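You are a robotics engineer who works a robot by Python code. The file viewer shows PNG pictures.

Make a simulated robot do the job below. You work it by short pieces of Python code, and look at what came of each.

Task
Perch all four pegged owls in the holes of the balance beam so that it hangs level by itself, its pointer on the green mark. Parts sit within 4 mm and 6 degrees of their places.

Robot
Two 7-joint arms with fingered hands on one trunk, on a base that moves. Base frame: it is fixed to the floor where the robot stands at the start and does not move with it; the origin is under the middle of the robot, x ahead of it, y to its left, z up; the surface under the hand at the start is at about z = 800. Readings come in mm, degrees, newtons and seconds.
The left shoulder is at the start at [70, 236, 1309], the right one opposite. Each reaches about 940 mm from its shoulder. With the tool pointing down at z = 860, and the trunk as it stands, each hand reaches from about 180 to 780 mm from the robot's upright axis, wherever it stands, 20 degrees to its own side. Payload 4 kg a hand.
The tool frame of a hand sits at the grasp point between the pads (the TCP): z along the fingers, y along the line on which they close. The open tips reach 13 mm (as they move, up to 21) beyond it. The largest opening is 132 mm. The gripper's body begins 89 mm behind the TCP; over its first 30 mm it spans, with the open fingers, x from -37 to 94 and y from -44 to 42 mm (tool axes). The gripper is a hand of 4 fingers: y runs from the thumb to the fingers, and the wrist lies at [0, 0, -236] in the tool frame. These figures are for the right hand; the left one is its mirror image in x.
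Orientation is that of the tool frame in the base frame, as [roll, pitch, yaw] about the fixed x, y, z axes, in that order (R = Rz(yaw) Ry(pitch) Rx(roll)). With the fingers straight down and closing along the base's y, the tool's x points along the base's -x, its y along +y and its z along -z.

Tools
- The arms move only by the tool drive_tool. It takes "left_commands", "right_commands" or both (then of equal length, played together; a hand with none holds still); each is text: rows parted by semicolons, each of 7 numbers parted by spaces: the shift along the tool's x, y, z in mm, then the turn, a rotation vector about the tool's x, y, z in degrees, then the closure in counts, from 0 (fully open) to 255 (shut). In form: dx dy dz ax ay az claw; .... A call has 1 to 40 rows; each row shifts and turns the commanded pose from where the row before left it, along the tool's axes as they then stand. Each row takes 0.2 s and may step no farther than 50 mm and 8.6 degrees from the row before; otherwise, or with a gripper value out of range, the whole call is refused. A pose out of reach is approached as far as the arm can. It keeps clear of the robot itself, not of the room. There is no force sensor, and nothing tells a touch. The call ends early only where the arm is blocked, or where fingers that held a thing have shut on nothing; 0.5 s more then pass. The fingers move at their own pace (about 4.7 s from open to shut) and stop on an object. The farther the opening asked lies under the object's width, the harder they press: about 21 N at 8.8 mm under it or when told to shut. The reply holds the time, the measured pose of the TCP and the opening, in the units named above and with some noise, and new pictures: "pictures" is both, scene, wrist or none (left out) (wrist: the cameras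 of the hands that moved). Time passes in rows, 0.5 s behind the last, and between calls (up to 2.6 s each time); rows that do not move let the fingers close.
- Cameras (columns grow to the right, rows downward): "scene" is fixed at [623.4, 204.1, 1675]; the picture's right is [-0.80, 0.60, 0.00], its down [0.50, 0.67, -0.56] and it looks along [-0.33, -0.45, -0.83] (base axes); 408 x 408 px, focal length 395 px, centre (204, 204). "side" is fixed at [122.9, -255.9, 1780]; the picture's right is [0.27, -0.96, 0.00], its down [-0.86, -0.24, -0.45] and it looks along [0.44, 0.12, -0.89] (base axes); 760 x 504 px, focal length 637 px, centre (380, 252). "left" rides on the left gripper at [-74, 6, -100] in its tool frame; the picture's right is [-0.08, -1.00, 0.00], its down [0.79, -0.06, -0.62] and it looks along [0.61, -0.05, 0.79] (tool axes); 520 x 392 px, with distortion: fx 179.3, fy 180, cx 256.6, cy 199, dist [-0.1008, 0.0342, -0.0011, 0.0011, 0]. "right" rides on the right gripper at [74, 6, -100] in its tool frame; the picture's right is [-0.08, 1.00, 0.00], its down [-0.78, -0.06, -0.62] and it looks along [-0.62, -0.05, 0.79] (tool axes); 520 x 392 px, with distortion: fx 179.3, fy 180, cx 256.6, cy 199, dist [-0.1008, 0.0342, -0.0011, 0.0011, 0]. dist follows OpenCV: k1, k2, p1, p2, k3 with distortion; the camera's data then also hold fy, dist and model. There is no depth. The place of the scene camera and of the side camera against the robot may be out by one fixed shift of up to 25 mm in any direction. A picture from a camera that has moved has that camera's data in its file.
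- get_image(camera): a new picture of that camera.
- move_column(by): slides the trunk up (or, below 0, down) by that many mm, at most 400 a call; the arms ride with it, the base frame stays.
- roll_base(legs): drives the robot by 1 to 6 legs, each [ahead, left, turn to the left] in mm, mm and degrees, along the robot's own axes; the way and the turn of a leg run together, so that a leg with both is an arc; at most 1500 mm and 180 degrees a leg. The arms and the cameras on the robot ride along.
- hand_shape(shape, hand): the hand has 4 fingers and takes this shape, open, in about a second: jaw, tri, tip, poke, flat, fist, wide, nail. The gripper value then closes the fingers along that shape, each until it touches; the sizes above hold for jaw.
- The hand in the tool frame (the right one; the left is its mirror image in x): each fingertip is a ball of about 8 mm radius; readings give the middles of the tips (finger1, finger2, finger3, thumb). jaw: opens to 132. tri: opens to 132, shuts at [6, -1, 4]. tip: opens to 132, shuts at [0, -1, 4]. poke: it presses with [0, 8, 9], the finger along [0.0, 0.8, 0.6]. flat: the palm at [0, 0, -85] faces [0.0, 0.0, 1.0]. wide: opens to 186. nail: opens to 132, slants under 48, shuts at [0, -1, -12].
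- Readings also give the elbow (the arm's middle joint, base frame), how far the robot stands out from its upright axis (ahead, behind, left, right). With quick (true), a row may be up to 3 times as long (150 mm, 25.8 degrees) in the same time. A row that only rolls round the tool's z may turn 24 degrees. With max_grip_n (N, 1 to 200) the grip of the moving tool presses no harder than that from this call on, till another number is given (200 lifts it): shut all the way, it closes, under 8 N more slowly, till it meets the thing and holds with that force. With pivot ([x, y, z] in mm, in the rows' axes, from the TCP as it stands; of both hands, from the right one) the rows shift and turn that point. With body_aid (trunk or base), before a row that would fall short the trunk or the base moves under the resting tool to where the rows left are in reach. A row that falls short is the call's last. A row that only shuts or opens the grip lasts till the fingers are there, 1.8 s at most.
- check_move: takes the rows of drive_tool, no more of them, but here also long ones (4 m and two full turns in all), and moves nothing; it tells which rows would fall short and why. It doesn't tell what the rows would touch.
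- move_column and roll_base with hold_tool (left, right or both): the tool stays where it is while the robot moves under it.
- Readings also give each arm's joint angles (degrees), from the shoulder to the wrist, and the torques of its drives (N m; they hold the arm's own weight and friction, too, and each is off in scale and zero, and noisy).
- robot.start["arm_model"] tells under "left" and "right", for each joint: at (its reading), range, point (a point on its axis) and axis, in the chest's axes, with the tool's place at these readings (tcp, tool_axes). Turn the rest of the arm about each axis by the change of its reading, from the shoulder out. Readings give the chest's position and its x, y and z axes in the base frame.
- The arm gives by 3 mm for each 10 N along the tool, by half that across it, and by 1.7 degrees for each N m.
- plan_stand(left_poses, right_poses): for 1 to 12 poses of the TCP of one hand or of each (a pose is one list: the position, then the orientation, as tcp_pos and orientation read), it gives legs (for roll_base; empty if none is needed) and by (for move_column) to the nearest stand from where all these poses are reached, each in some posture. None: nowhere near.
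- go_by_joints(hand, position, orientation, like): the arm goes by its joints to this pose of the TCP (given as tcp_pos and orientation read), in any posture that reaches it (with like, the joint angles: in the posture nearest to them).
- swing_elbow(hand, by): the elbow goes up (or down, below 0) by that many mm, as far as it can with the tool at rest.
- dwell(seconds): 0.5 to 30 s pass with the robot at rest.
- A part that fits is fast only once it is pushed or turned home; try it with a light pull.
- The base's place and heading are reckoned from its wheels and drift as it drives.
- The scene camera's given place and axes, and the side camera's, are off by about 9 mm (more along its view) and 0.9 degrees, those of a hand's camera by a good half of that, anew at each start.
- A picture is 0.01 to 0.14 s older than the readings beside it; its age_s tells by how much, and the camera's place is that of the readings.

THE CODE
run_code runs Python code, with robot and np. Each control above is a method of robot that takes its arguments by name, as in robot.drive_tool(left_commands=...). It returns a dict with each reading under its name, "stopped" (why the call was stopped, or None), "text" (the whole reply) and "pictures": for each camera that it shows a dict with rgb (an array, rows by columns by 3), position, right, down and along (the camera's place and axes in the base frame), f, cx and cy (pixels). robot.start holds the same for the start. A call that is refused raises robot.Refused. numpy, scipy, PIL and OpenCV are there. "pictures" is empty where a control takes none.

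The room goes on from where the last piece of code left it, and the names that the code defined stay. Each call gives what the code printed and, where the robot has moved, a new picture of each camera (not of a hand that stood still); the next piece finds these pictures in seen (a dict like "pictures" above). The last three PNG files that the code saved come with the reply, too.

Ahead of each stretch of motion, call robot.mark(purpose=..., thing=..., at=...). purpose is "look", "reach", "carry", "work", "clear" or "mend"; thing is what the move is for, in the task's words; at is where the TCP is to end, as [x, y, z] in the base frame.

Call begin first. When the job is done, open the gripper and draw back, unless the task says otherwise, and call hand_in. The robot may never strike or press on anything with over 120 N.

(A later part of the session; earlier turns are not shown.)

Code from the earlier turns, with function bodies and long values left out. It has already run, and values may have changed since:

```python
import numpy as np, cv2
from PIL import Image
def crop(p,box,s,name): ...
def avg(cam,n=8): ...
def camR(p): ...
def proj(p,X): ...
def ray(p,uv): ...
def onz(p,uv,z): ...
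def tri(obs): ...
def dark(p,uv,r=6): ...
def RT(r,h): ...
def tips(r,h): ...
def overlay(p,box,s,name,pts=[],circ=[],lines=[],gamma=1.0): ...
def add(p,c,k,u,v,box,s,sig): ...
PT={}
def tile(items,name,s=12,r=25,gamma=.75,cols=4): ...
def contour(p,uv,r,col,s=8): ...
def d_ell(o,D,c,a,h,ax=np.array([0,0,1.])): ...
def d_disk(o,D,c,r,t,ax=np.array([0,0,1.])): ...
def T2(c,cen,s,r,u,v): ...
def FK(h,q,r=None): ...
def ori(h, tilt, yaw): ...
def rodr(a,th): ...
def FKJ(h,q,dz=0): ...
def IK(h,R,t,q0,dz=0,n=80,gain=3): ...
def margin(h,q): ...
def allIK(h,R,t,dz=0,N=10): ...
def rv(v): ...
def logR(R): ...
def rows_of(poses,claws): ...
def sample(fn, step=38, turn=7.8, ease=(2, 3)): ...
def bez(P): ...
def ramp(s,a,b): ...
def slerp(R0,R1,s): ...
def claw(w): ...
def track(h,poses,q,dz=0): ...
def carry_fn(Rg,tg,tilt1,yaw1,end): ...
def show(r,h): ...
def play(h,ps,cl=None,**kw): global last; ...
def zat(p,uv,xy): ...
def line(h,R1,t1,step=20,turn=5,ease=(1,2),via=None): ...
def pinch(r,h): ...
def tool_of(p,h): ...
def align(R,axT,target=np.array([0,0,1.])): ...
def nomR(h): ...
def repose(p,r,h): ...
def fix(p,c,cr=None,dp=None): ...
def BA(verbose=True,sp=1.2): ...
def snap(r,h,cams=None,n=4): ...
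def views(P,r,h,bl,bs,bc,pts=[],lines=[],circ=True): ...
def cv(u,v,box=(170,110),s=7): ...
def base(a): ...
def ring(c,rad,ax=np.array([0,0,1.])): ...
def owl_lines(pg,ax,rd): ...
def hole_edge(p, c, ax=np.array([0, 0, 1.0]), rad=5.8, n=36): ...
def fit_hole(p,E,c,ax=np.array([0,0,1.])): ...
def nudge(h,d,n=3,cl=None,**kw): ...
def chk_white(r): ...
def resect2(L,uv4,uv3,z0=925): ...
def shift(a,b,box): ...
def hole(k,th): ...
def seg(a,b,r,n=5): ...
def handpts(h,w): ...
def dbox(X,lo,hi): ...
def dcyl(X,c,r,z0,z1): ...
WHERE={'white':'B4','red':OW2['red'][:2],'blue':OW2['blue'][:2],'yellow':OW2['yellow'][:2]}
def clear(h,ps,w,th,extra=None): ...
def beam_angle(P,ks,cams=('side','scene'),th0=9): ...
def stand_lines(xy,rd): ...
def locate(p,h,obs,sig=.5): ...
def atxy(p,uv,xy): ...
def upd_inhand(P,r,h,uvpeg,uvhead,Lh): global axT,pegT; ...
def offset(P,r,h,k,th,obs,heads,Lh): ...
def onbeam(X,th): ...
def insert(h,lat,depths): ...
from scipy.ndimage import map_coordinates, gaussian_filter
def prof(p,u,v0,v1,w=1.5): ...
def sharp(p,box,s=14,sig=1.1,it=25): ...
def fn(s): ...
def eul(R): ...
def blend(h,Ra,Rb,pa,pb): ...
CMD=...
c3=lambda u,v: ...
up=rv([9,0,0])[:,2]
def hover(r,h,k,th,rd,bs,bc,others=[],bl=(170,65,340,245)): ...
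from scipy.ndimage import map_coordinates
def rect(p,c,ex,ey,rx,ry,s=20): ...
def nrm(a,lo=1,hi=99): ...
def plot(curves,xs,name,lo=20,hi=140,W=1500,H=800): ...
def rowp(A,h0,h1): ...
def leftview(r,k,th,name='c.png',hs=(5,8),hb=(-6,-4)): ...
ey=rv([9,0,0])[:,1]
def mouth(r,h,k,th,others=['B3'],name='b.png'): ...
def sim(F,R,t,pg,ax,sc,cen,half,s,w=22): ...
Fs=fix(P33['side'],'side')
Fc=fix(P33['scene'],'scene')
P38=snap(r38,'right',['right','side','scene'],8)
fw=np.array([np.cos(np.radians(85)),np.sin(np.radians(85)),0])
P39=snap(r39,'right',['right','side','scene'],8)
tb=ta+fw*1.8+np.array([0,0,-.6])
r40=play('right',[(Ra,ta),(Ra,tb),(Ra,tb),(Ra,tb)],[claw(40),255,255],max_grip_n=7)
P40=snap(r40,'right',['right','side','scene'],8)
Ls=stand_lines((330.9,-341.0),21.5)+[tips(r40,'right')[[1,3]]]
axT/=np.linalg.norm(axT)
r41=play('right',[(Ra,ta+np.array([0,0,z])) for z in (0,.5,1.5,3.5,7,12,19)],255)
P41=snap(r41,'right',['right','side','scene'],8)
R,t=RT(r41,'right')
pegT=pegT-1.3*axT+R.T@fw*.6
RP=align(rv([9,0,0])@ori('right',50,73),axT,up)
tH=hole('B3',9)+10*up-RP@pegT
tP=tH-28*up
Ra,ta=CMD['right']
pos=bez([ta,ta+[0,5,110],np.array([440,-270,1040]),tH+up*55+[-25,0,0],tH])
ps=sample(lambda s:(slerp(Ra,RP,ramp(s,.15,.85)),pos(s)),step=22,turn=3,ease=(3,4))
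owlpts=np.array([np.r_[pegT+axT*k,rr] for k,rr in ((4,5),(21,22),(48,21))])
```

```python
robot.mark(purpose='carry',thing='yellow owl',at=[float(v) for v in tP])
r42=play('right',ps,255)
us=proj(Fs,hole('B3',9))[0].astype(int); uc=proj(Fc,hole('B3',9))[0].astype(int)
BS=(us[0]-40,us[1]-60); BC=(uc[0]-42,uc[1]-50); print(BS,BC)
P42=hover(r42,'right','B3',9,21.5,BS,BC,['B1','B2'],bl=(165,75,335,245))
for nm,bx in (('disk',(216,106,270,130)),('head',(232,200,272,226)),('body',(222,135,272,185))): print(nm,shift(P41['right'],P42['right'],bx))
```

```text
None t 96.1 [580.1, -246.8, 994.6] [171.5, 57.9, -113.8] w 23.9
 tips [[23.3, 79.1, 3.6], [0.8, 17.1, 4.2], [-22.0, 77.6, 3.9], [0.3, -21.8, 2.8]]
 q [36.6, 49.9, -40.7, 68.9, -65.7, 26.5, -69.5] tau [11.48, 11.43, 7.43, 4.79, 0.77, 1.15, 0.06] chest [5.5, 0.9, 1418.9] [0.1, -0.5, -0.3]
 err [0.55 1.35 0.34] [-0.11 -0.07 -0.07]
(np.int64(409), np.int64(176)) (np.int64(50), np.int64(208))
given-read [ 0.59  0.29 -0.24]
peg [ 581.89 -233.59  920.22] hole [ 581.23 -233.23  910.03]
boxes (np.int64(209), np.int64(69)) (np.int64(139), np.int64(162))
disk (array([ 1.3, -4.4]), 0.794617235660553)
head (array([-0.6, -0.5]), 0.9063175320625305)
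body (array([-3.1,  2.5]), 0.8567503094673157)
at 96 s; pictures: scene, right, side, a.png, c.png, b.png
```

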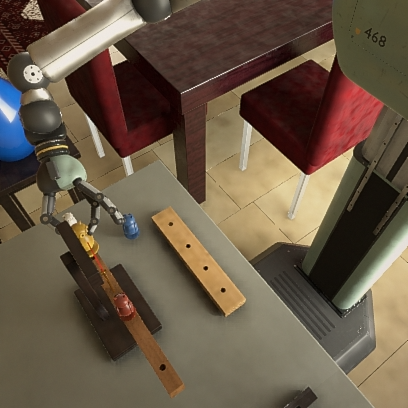

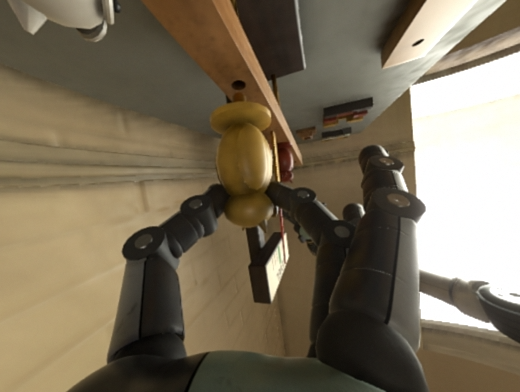

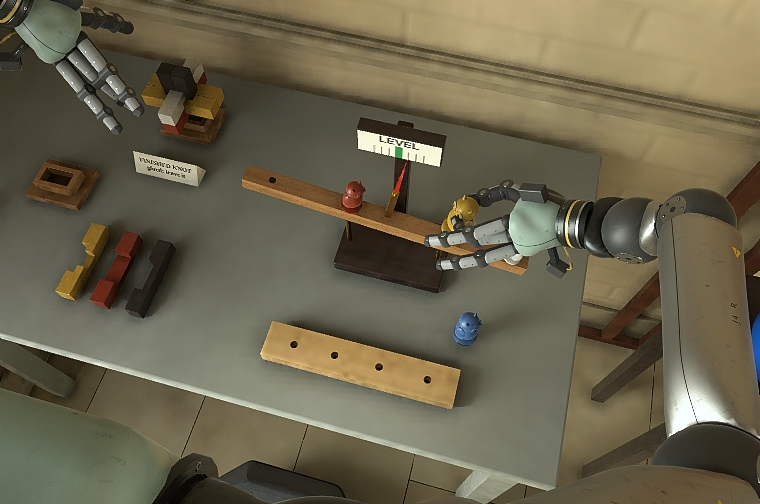

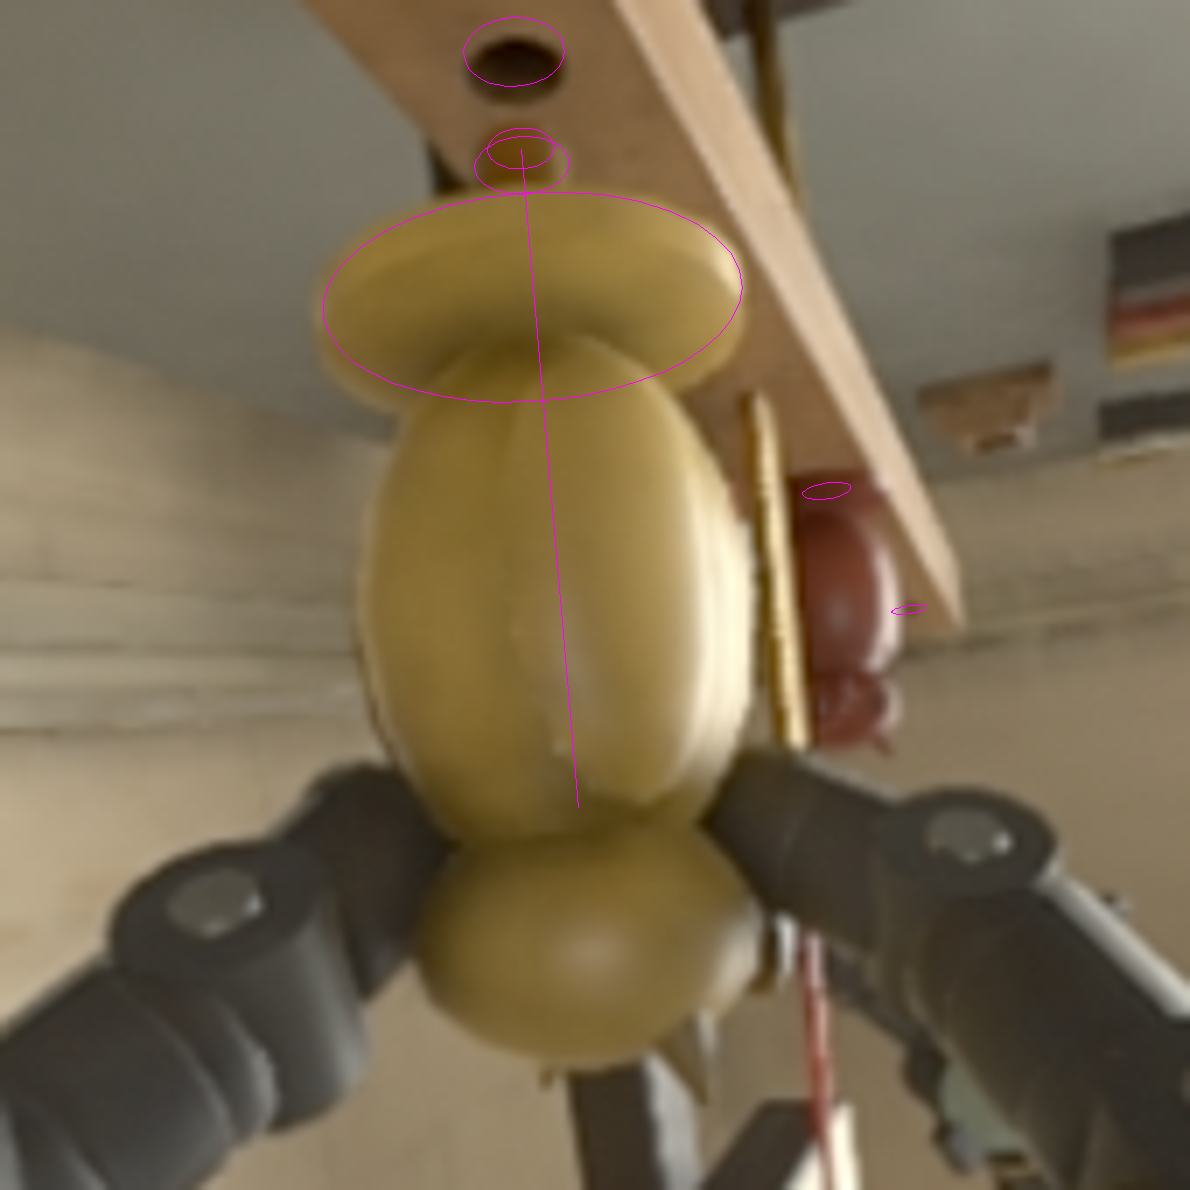

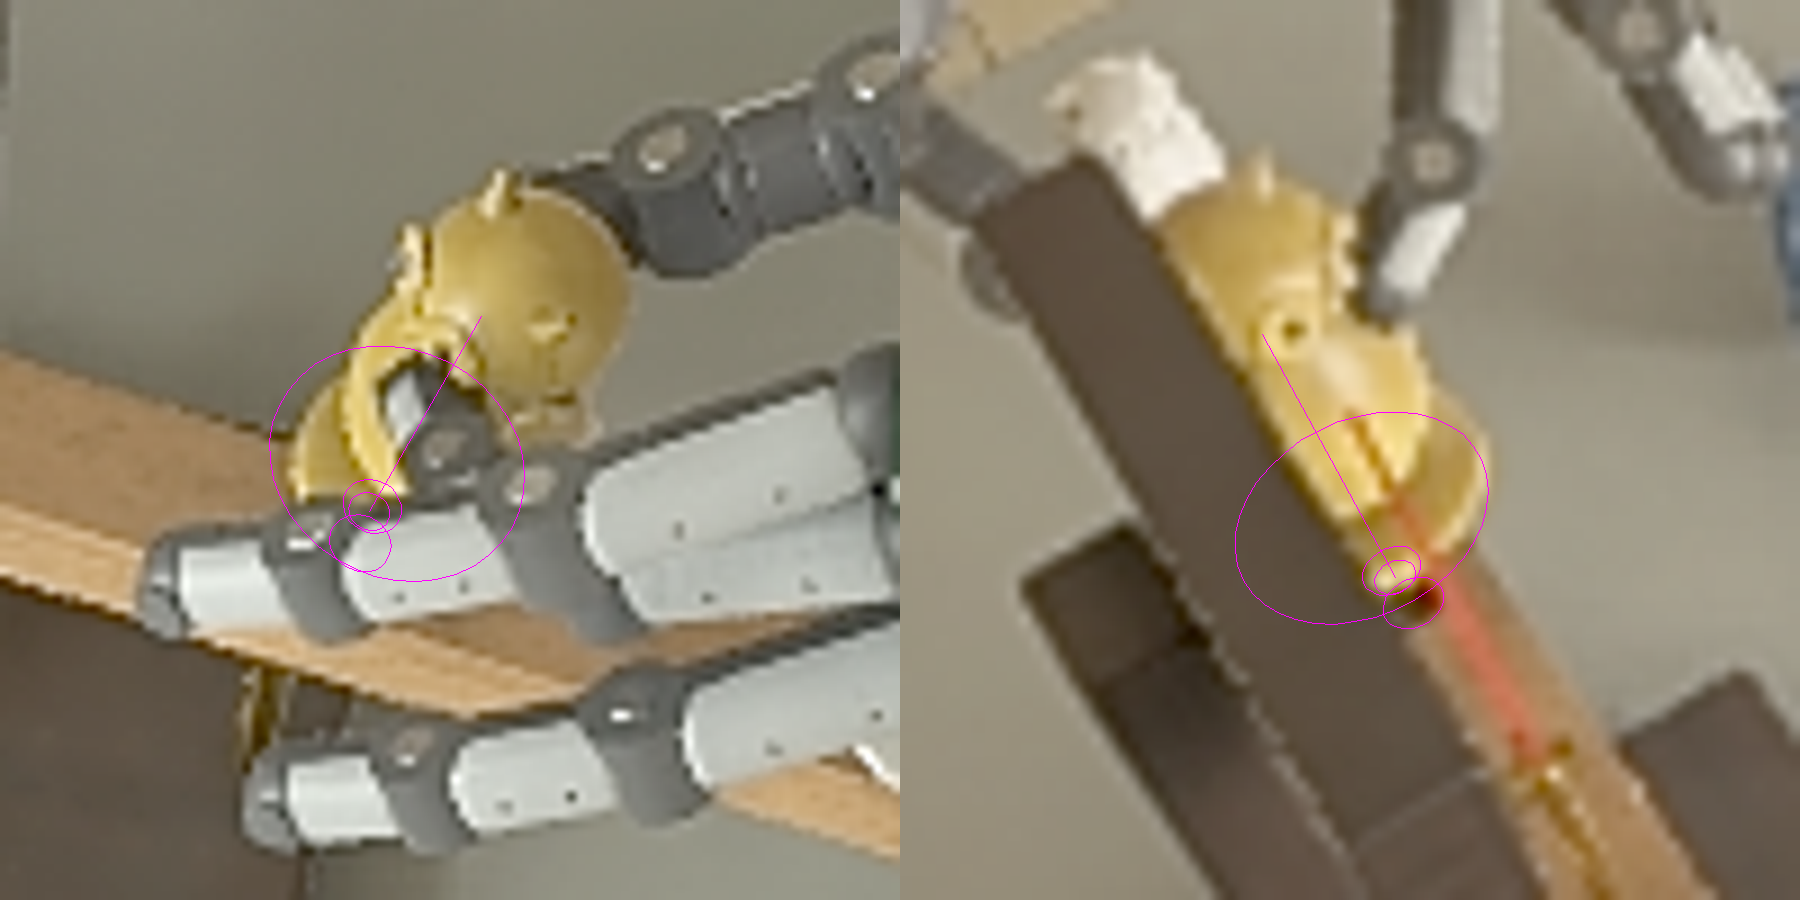

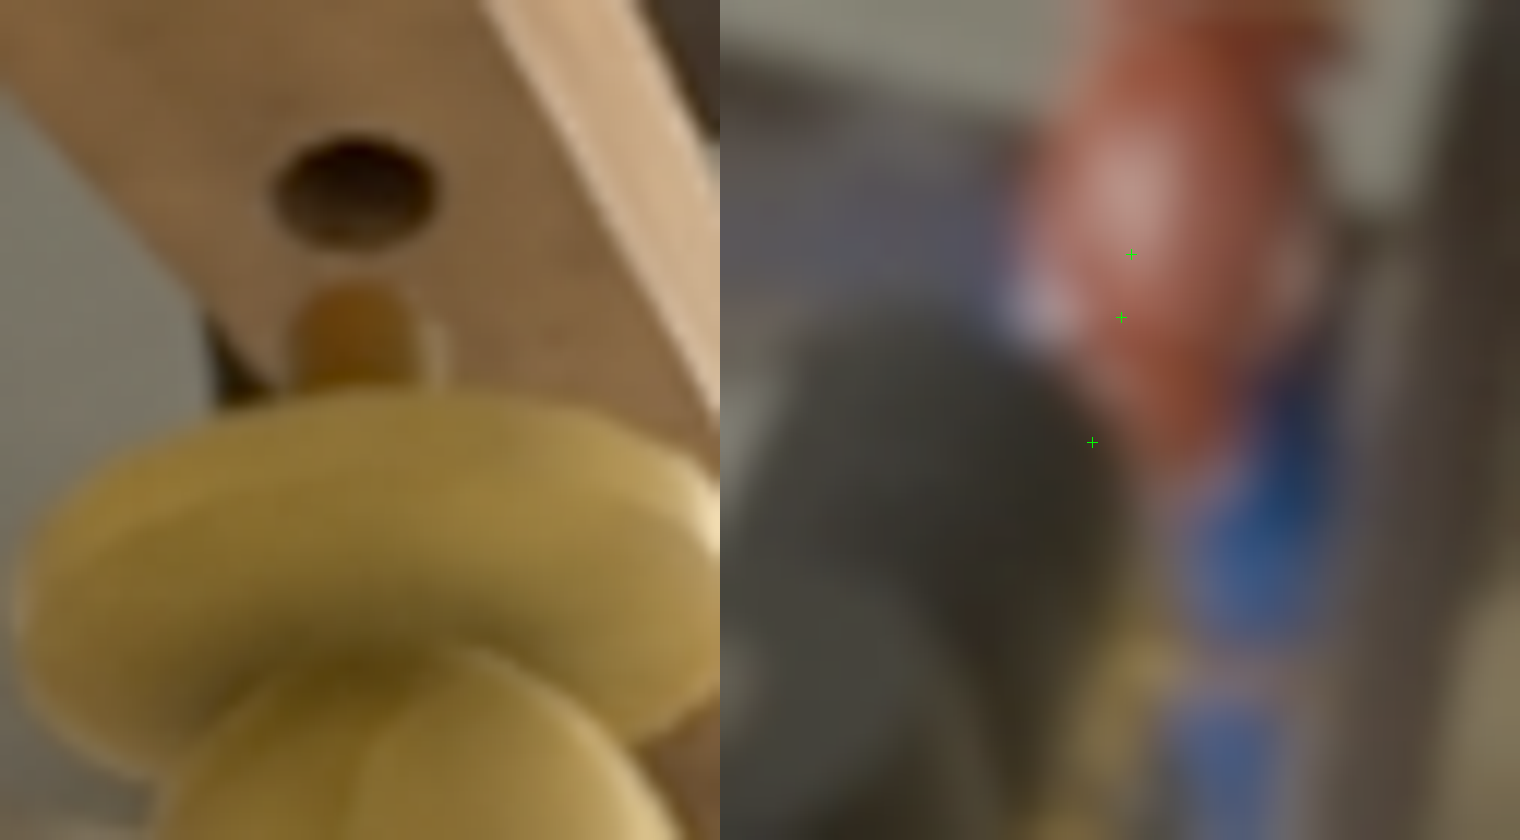

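```python
R,t=RT(r42,'right'); Fr=fix(P42['right'],'right')
uvh=dark(P42['right'],cv(515,70,(165,75)),11); print((uvh-[165,75])*7)
uv1=dark(P42['right'],cv(912,611,(165,75)),2); print((uv1-[165,75])*7)
obs=[(hole('B3',9),cv(515.5,70.5,(165,75)),.3),(hole('B1',9),cv(912,611,(165,75)),.5)]
lat,hgt=offset(P42,r42,'right','B3',9,obs,{'side':np.array(BS)+np.array([524,290])/9,'scene':np.array(BC)+np.array([352,270])/12},82.5)
def ell_sil(F,c,ax,a,b):
    M=a*np.eye(3)+(b-a)*np.outer(ax,ax); o=np.linalg.solve(M,F['position']-c); L=np.linalg.norm(o); d=o/L
    e1=np.cross(d,[1,.1,.2]);e1/=np.linalg.norm(e1);e2=np.cross(d,e1); th=np.linspace(0,2*np.pi,60)
    return c+(d/L+np.sqrt(1-1/L**2)*(np.outer(np.cos(th),e1)+np.outer(np.sin(th),e2)))@M.T
def owl_sil(F,pg,ax,s):
    b=pg+18.5*ax
    return [ring(pg+1.5*ax,4.7,ax),ring(b,21.7*s,ax),ring(b+5.5*s*ax,21.7*s,ax),ell_sil(F,b+30.5*s*ax,ax,19.4*s,28*s),ell_sil(F,b+63*s*ax,ax,16.8*s,13.5*s)]
def silview(P,pg,ax,s,bs,bc,name,side_half=28,scene_half=22):
    out=[]
    for c,hf in (('side',side_half),('scene',scene_half)):
        F=fix(P[c],c); u=proj(F,pg+ax*45*s)[0].astype(int)
        out.append(overlay(F,(u[0]-hf,u[1]-hf,u[0]+hf,u[1]+hf),924/(2*hf),None,lines=owl_sil(F,pg,ax,s),gamma=.7))
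    Image.fromarray(np.hstack(out)).save(name)
z=np.array([0,0,1.])
silview(P38,np.array([330.9,-341,800]),z,1,None,None,'b.png')
F=fix(P39['right'],'right'); overlay(F,(195,85,295,235),8,'a.png',lines=owl_sil(F,np.array([330.9,-341,800]),z,1),gamma=.7)
silview(P42,hole('B3',9)-lat+hgt*up,R@axT,1,None,None,'c.png')
```

```text
[515.66  70.92]
[910.04 609.48]
hand dp [-0.73 -1.22 -1.11] lateral [-0.08  0.16  0.03] height 9.27 res [ 0.2 -0.2 -0.8  0.6]
fixed dp [-2.13 -2.81  0.24] lateral [1.49 1.47 0.23] height 10.81 res [-1.2  0.8 -1.8 -0.4]
both dp [-1.63 -2.83 -0.14] lateral [0.65 1.66 0.26] height 10.45 res [-0.1  0.1 -1.2  0.1 -0.9  0.2 -2.4  0.1]
axis [-0.   -0.15  0.99] [ 0.   -0.16  0.99]
at 96 s; pictures: b.png, a.png, c.png
```

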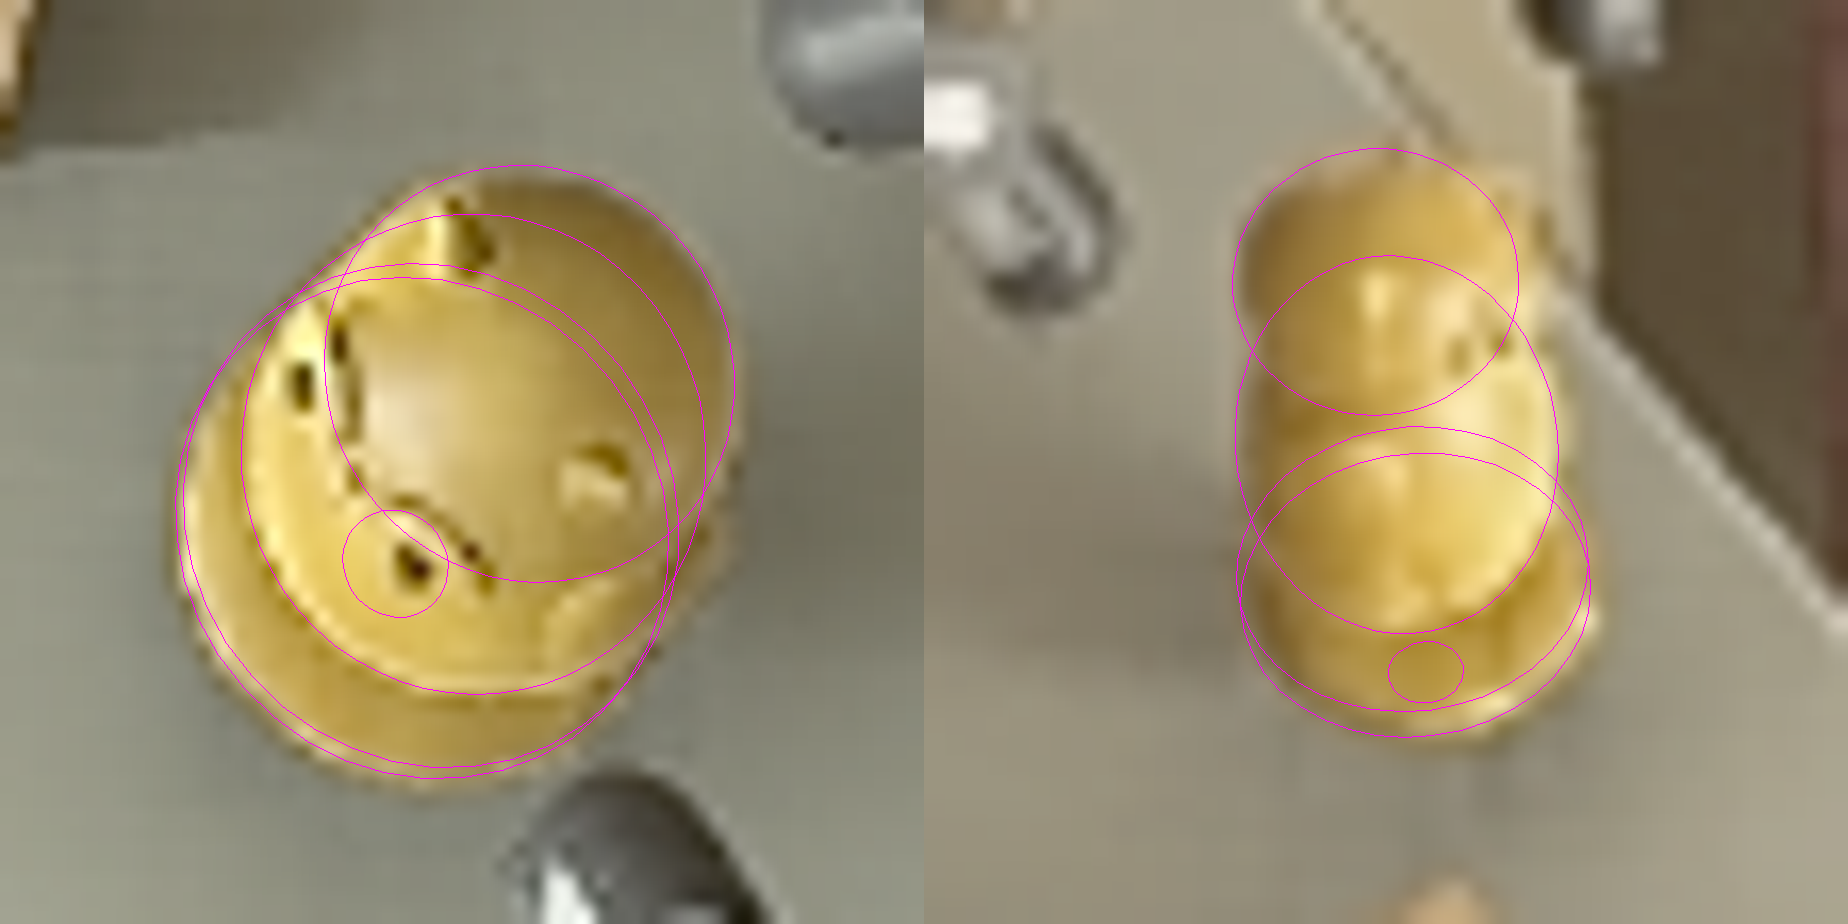

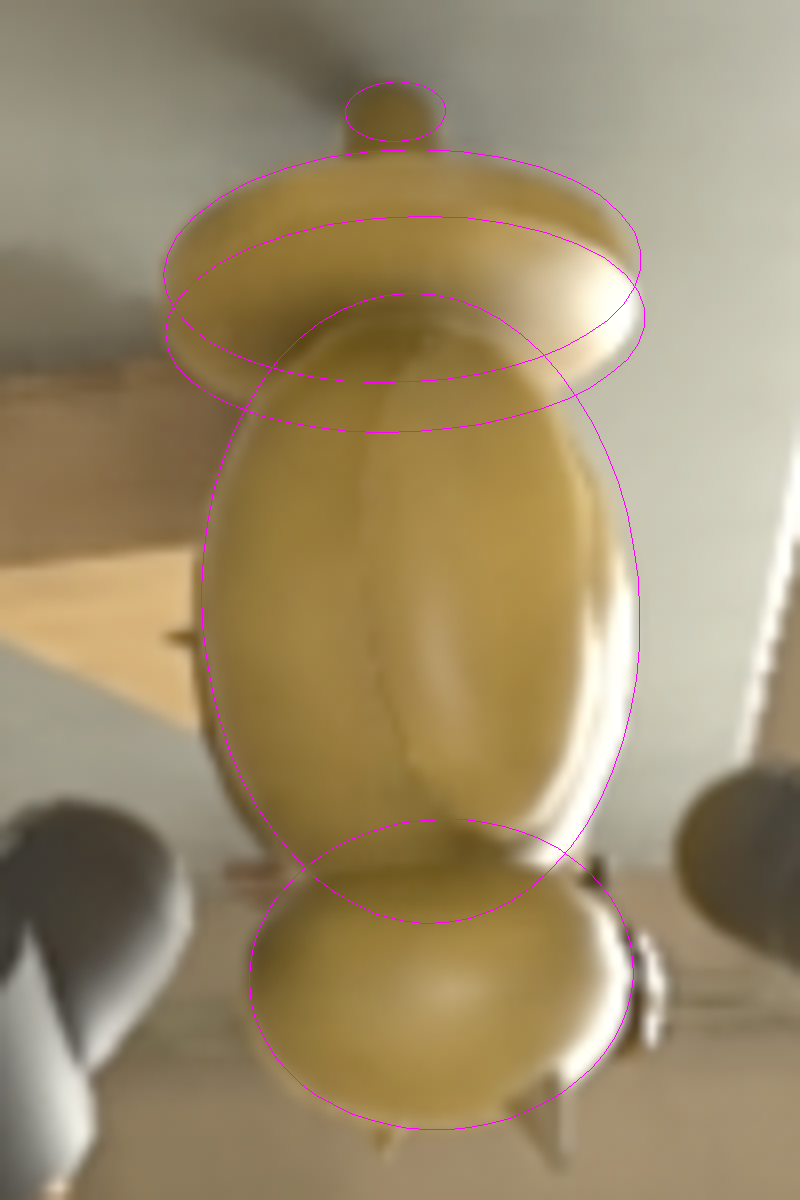

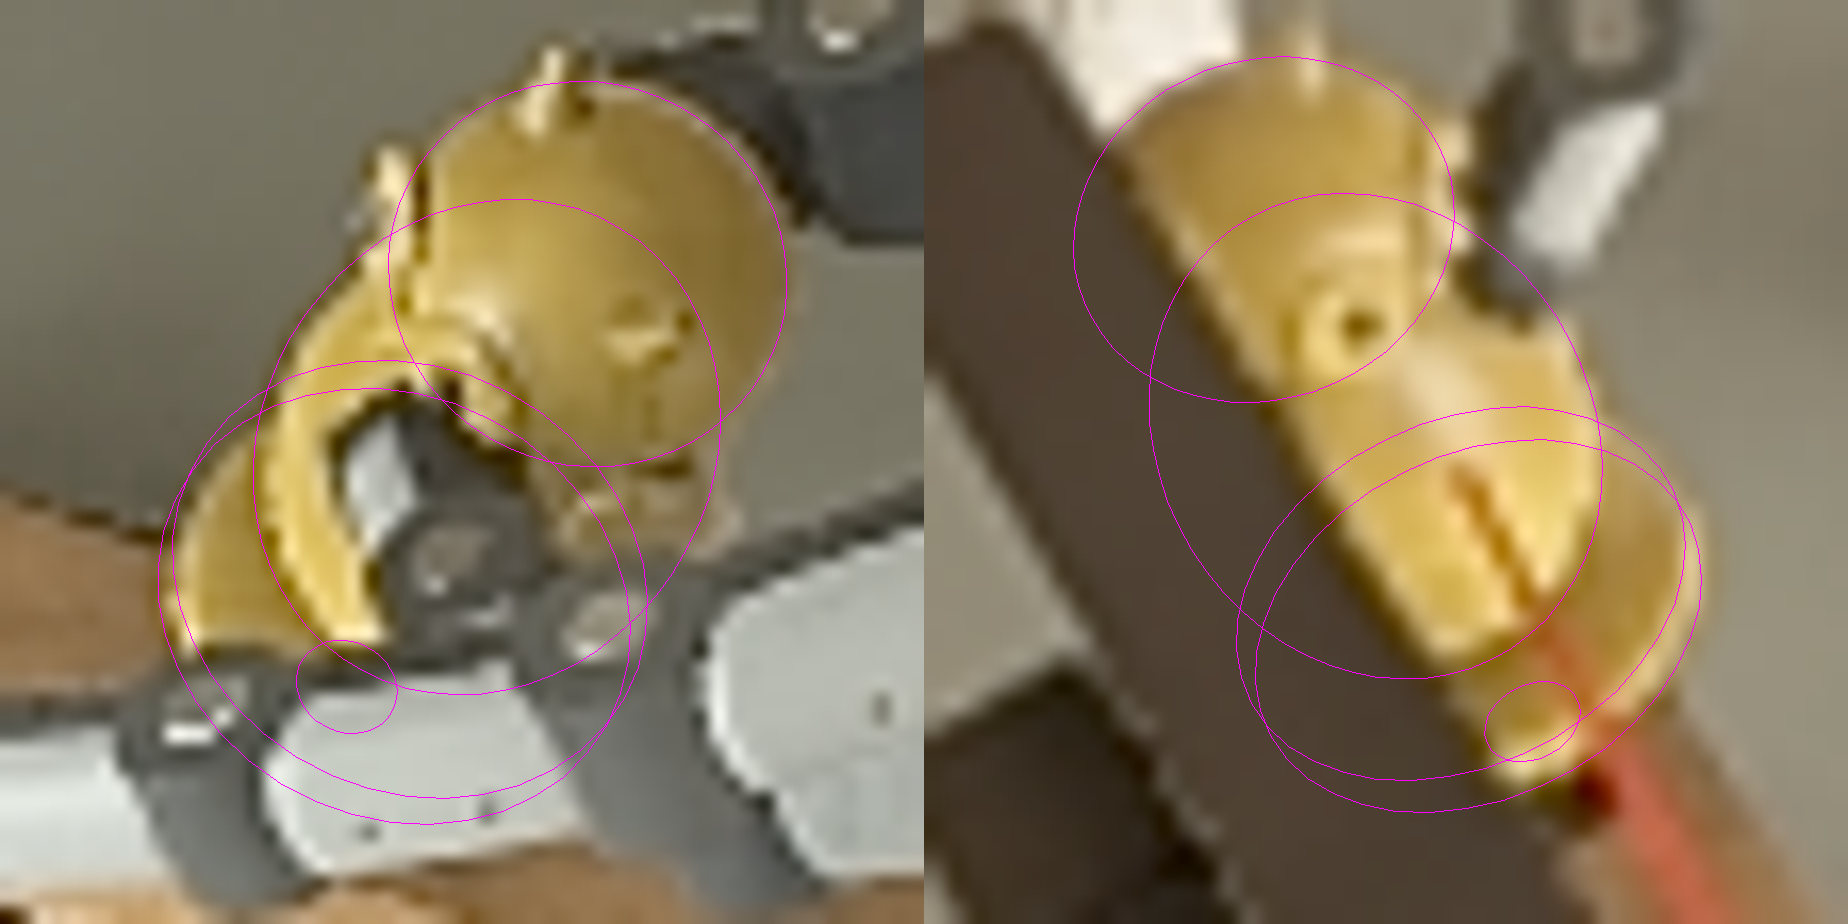

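```python
def edge_pts(F,L,cen,sel,feat,half=3.0,sign=-1):
    uv=proj(F,L); c2=proj(F,cen)[0]; out=[]
    for i in range(len(uv)-1):
        a=uv[i]; tg=uv[i+1]-uv[i-1 if i else -2]; n=np.array([tg[1],-tg[0]]); n/=np.linalg.norm(n); n*=np.sign(n@(a-c2))
        ang=np.degrees(np.arctan2(-n[1],n[0]))%360
        if not any(lo<=ang<=hi for lo,hi in sel): continue
        s=np.linspace(-half,half,61); q=a+np.outer(s,n); v=map_coordinates(feat,[q[:,1]-.5,q[:,0]-.5],order=3); dv=sign*np.gradient(v); w=np.clip(dv-.5*dv.max(),0,None)
        out.append((round(ang),round(float(w@s/w.sum()),2)))
    return out
def yel(p): a=p['rgb'].astype(float); return gaussian_filter((a[...,1]-a[...,2]),.4)
def yeln(p): a=p['rgb'].astype(float); return gaussian_filter((a[...,1]-a[...,2])/(a[...,1]+10),.4)
pg42=hole('B3',9)-lat+hgt*up; ax42=R@axT; pg0=np.array([330.9,-341,800])
for nm,P,pg,ax in (('stand',P38,pg0,z),('hover',P42,pg42,ax42)):
    F=fix(P['side'],'side'); S=owl_sil(F,pg,ax,1)
    for ft in (yel,yeln):
        print(nm,ft.__name__,'disk',edge_pts(F,S[1],pg+18.5*ax,[(150,200)] if nm=='hover' else [(150,300)],ft(P['side'])))
        print('   head',edge_pts(F,S[4],pg+81.5*ax,[(0,20),(320,360)],ft(P['side'])))
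# in-hand disk width in the hand camera
for nm,P,rr in (('41',P41,r41),('42',P42,r42)):
    F=fix(P['right'],'right'); R_,t_=RT(rr,'right'); pg=t_+R_@pegT; ax=R_@axT; S=owl_sil(F,pg,ax,1)
    print(nm,edge_pts(F,S[1],pg+18.5*ax,[(0,190)],yeln(P['right'])))
    print('  head',edge_pts(F,S[4],pg+81.5*ax,[(200,290)],yeln(P['right'])))
F=fix(P38['side'],'side'); print('hole in side',dark(P38['side'],proj(F,hole('B3',9))[0])-proj(F,hole('B3',9))[0])
F=fix(P38['scene'],'scene'); print('hole in scene',dark(P38['scene'],proj(F,hole('B3',9))[0],3)-proj(F,hole('B3',9))[0])
print(shift(P38['side'],P42['side'],(250,160,380,215)))
Image.fromarray(np.hstack([overlay(P['right'],(205,80,280,135),12,None,gamma=.7) for P in (P41,P42)])).save('a.png')
```

```text
stand yel disk [(168, -0.6), (178, -0.36), (187, -0.23), (195, -0.01), (204, -0.1), (213, 0.03), (222, -0.12), (230, -0.1), (239, 0.2), (248, 0.22), (257, 0.11), (266, 0.19), (276, 0.13), (286, 0.13), (295, 0.15), (159, -0.58)]
   head [(326, 0.94), (332, 0.56), (339, 0.43), (345, 0.37), (351, 0.17), (357, 0.14), (3, 0.08), (9, -0.06), (15, -0.15)]
stand yeln disk [(168, -1.2), (178, -0.3), (187, 0.33), (195, -0.05), (204, -0.05), (213, -0.19), (222, -0.19), (230, 0.79), (239, 0.54), (248, 0.13), (257, 0.06), (266, -0.17), (276, 0.09), (286, -0.42), (295, -0.11), (159, -1.26)]
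   head [(326, 0.79), (332, -0.27), (339, 0.76), (345, -0.3), (351, -0.49), (357, -0.52), (3, -0.49), (9, -0.38), (15, -0.19)]
hover yel disk [(165, -1.11), (176, -0.99), (186, -0.57), (196, -0.62), (155, -1.2)]
   head [(324, 0.14), (330, 0.1), (337, 0.14), (343, -0.03), (350, 0.19), (356, 0.09), (2, 0.04), (9, 0.14), (15, 0.32)]
hover yeln disk [(165, -0.25), (176, -1.66), (186, -0.33), (196, -0.34), (155, -0.28)]
   head [(324, -0.24), (330, -0.26), (337, -0.14), (343, -0.17), (350, -0.05), (356, 0.14), (2, 0.15), (9, 0.11), (15, 1.41)]
41 [(12, -0.43), (30, -0.8), (45, -0.91), (57, -0.67), (66, -0.68), (74, -0.5), (81, -0.44), (86, -0.19), (92, 1.23), (98, 2.01), (103, -0.29), (109, -0.12), (116, -0.1), (125, 0.08), (135, 0.45), (148, 1.01), (164, -1.1), (183, -1.32)]
  head [(284, 0.11), (289, -0.71), (203, 0.43), (210, 0.22), (217, 0.39), (224, 0.19), (230, 0.09), (236, 0.15), (242, -0.08), (248, 0.06), (253, -0.11), (259, -0.45), (264, 0.66), (269, 0.16), (274, 0.11), (279, -0.11)]
42 [(18, 1.83), (35, 2.38), (49, 2.69), (60, 1.21), (69, 1.03), (76, 1.18), (83, 0.78), (88, 0.7), (94, 2.83), (100, 2.53), (105, 2.52), (112, 0.72), (119, 1.02), (128, 0.81), (139, 0.91), (153, 0.79), (170, -0.1), (189, -0.45)]
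  head [(285, 0.47), (206, 0.65), (213, 1.03), (220, 0.83), (226, 0.34), (233, 0.47), (239, 0.62), (244, 0.4), (250, 0.14), (255, 0.2), (260, 0.08), (266, 1.67), (271, 0.55), (275, -0.13), (280, 1.36)]
hole in side [ 0.   -0.09]
hole in scene [-1.36  0.74]
(array([0., 0.]), 0.9891432523727417)
at 96 s; pictures: a.png
```

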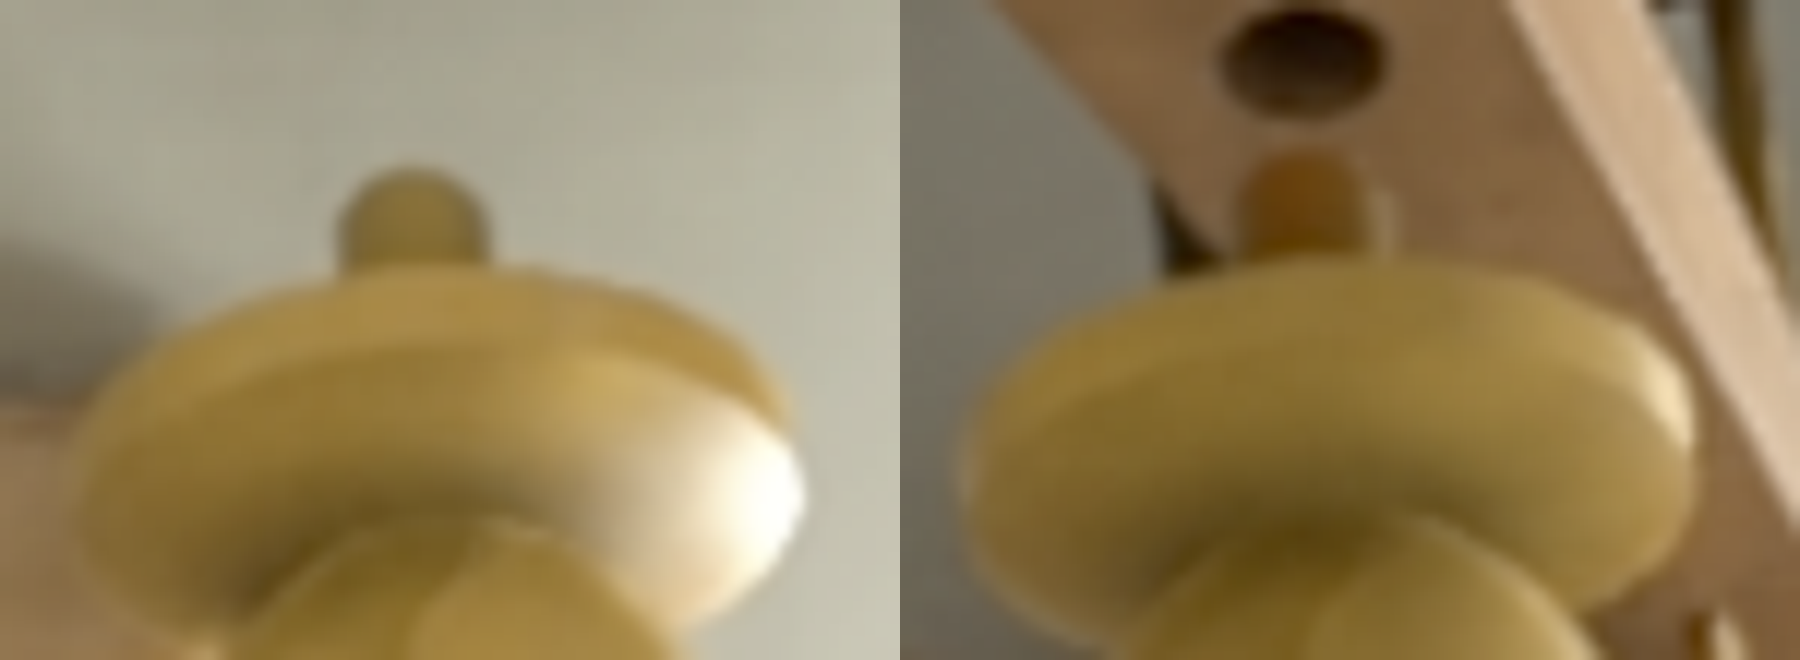

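```python
R,t=RT(r42,'right'); neck=pegT+71*axT; pegT=pegT+R.T@(rv([9,0,0])@np.array([-.1,-1.5,0])); axT=(neck-pegT)/np.linalg.norm(neck-pegT)
r43=nudge('right',np.array([.8,0,0])+ey*3.3-up*8,n=3)
def side_check(P,pg,ax,s=1,name='c.png',sel=[(150,200)]):
    F=fix(P['side'],'side'); S=owl_sil(F,pg,ax,s)
    print('disk',edge_pts(F,S[1],pg+18.5*ax,sel,yel(P['side']))); print('head',edge_pts(F,S[4],pg+81.5*ax,[(0,20),(320,360)],yel(P['side'])))
    silview(P,pg,ax,s,None,None,name)
P43=snap(r43,'right',['right','side','scene'],8); R,t=RT(r43,'right'); print(t+R@pegT,R@axT,P43['right']['given']-P43['right']['position'])
side_check(P43,hole('B3',9)+2.4*up,R@axT)
overlay(P43['right'],(205,80,280,125),20,'b.png',gamma=.6)
```

```text
None t 97.2 [580.6, -244.0, 986.7] [171.5, 57.9, -113.8] w 23.9
 tips [[23.3, 79.1, 3.6], [0.8, 17.1, 4.2], [-22.0, 77.6, 3.9], [0.3, -21.8, 2.8]]
 q [36.7, 49.0, -41.4, 67.8, -65.1, 26.3, -70.2] tau [11.69, 11.11, 7.07, 4.88, 0.66, 1.16, 0.05] chest [5.4, 1.0, 1418.9] [0.1, -0.5, -0.3]
 err [ 0.25 -0.36 -0.18] [-0.11 -0.07 -0.07]
[ 582.29 -232.27  912.09] [ 0.   -0.13  0.99] [-0.21  0.49 -0.64]
disk [(165, -0.49), (176, -0.61), (186, -0.53), (196, -0.68), (155, -0.51)]
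head [(324, 0.24), (330, 0.36), (337, 0.38), (343, 0.45), (350, 0.43), (356, 0.44), (2, 0.53), (9, 0.53), (15, 0.66)]
at 97 s; pictures: scene, right, side, c.png, b.png
```

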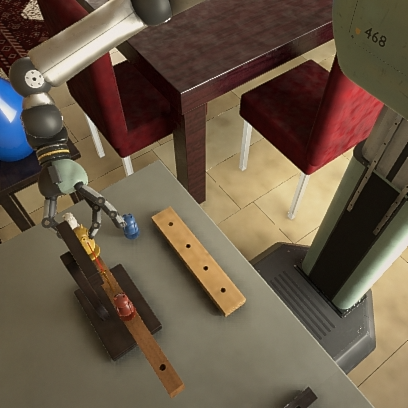

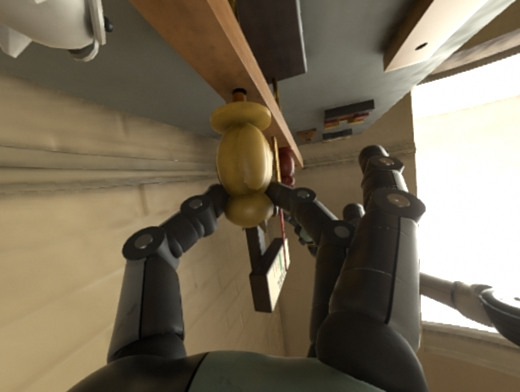

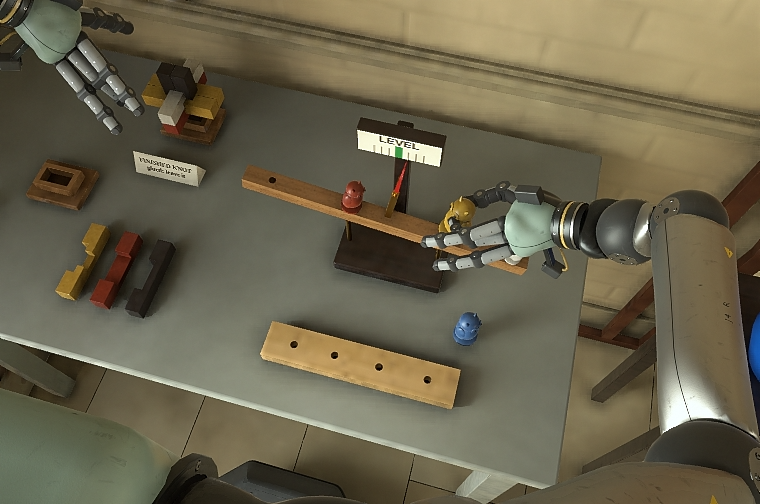

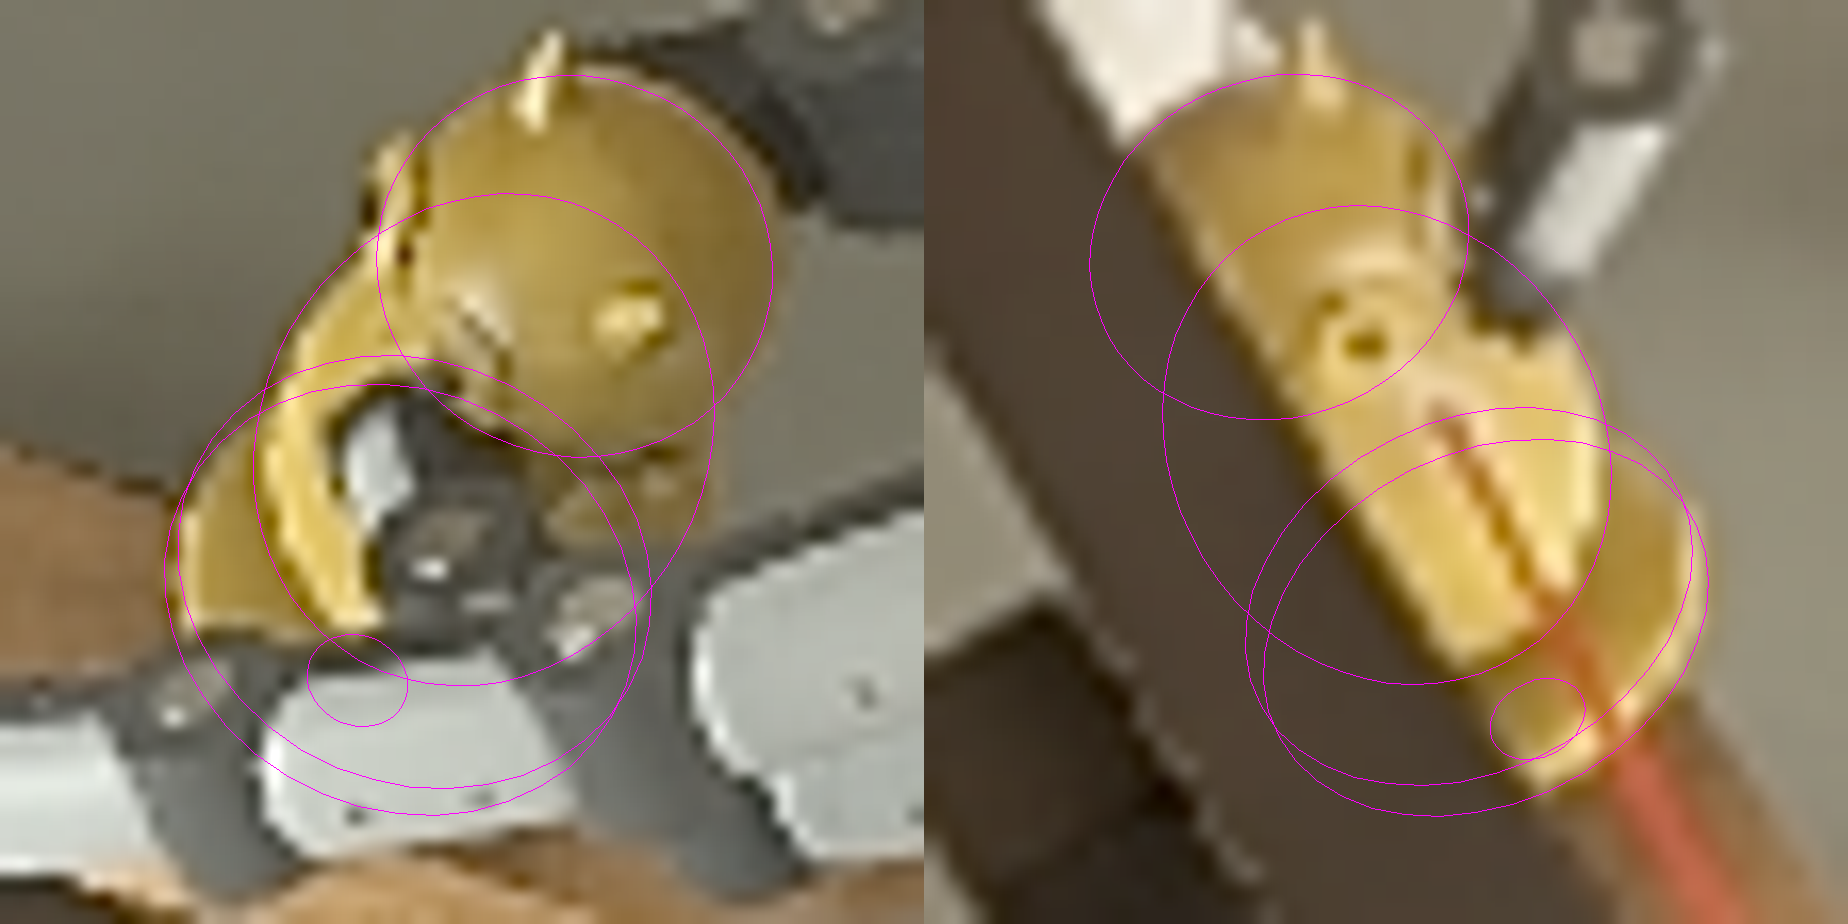

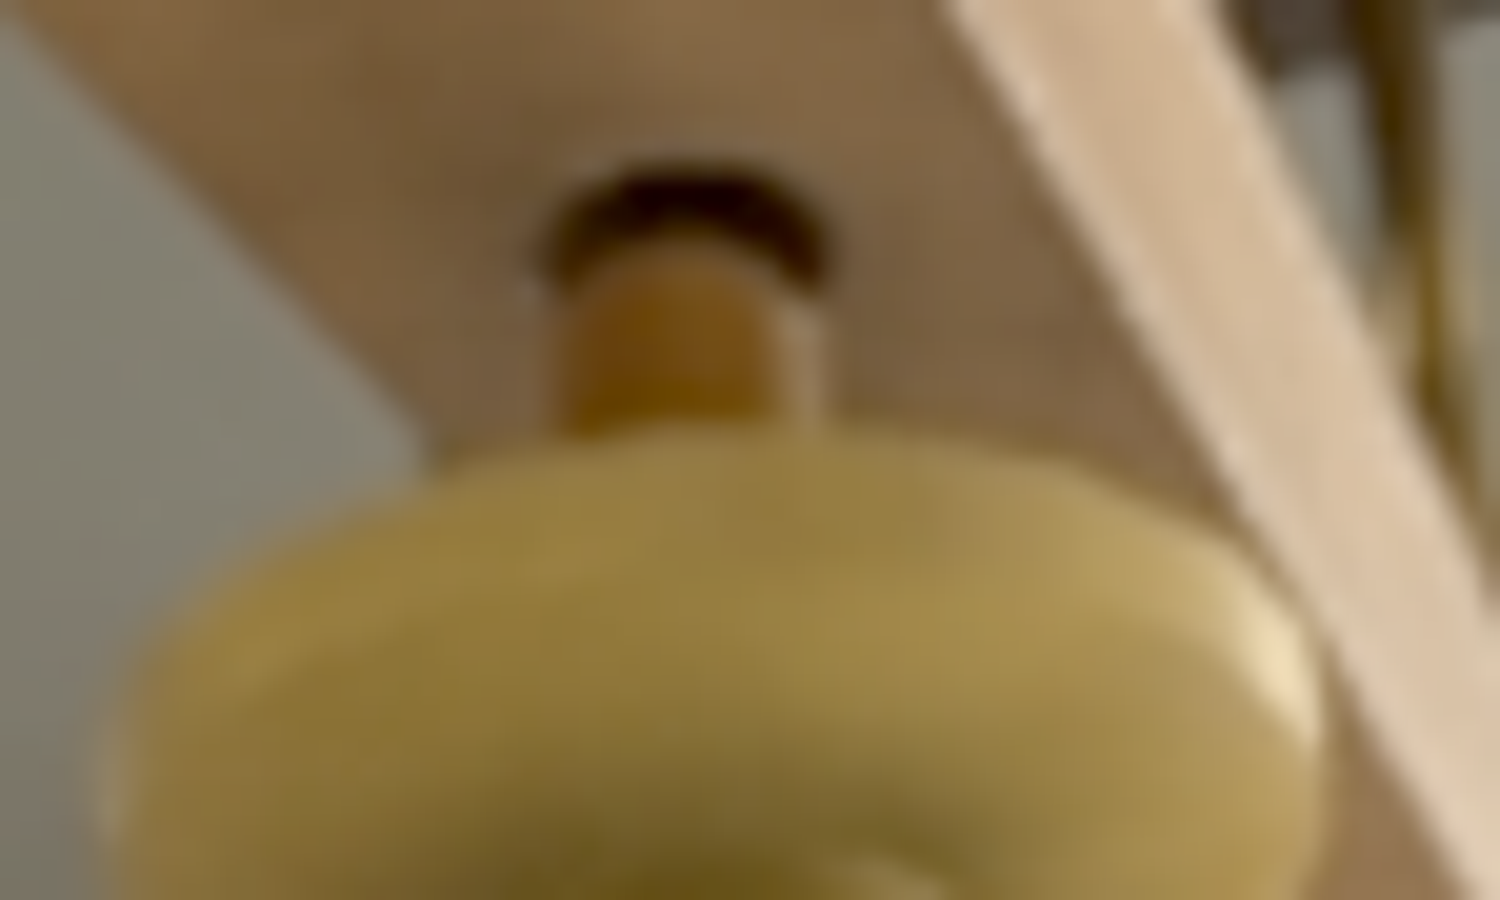

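```python
Ra,ta=CMD['right']; lat=np.array([.1,0,0])+ey*.45
r44=insert('right',lat,[1.2,3.4,5.2])
P44=snap(r44,'right',['right','side','scene'],8); R,t=RT(r44,'right'); print(t+R@pegT,R@axT)
side_check(P44,hole('B3',9)-2.7*up,R@axT)
overlay(P44['right'],(205,80,280,125),20,'b.png',gamma=.6)
for nm,bx in (('disk',(222,104,262,128)),('head',(232,200,272,226)),('beam',(190,10,250,60))): print(nm,shift(P43['right'],P44['right'],(bx[0],max(bx[1],13),bx[2],bx[3])))
```

```text
None t 98.1 [580.6, -243.7, 980.7] [171.6, 57.9, -113.6] w 23.9
 tips [[23.3, 79.1, 3.6], [0.8, 17.1, 4.2], [-22.0, 77.6, 3.9], [0.3, -21.8, 2.8]]
 q [36.7, 48.6, -41.8, 67.0, -64.9, 26.5, -70.8] tau [11.8, 10.99, 6.93, 4.51, 0.67, 1.33, -0.05] chest [5.3, 1.0, 1418.9] [0.1, -0.5, -0.3]
 err [ 0.15 -1.32 -1.11] [-0.13 -0.12  0.05]
[ 582.33 -231.99  906.09] [-0.   -0.13  0.99]
disk [(165, -0.3), (176, -0.3), (186, -0.25), (196, -0.3), (155, -0.14)]
head [(324, 0.1), (330, 0.1), (337, 0.14), (343, 0.09), (350, 0.22), (356, 0.33), (2, 0.48), (9, 0.74), (15, 0.82)]
disk (array([0.2, 0.4]), 0.9895852208137512)
head (array([ 0. , -0.1]), 0.9958781599998474)
beam (array([ 1.2, 10.5]), 0.9855968356132507)
at 98 s; pictures: scene, right, side, c.png, b.png
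```

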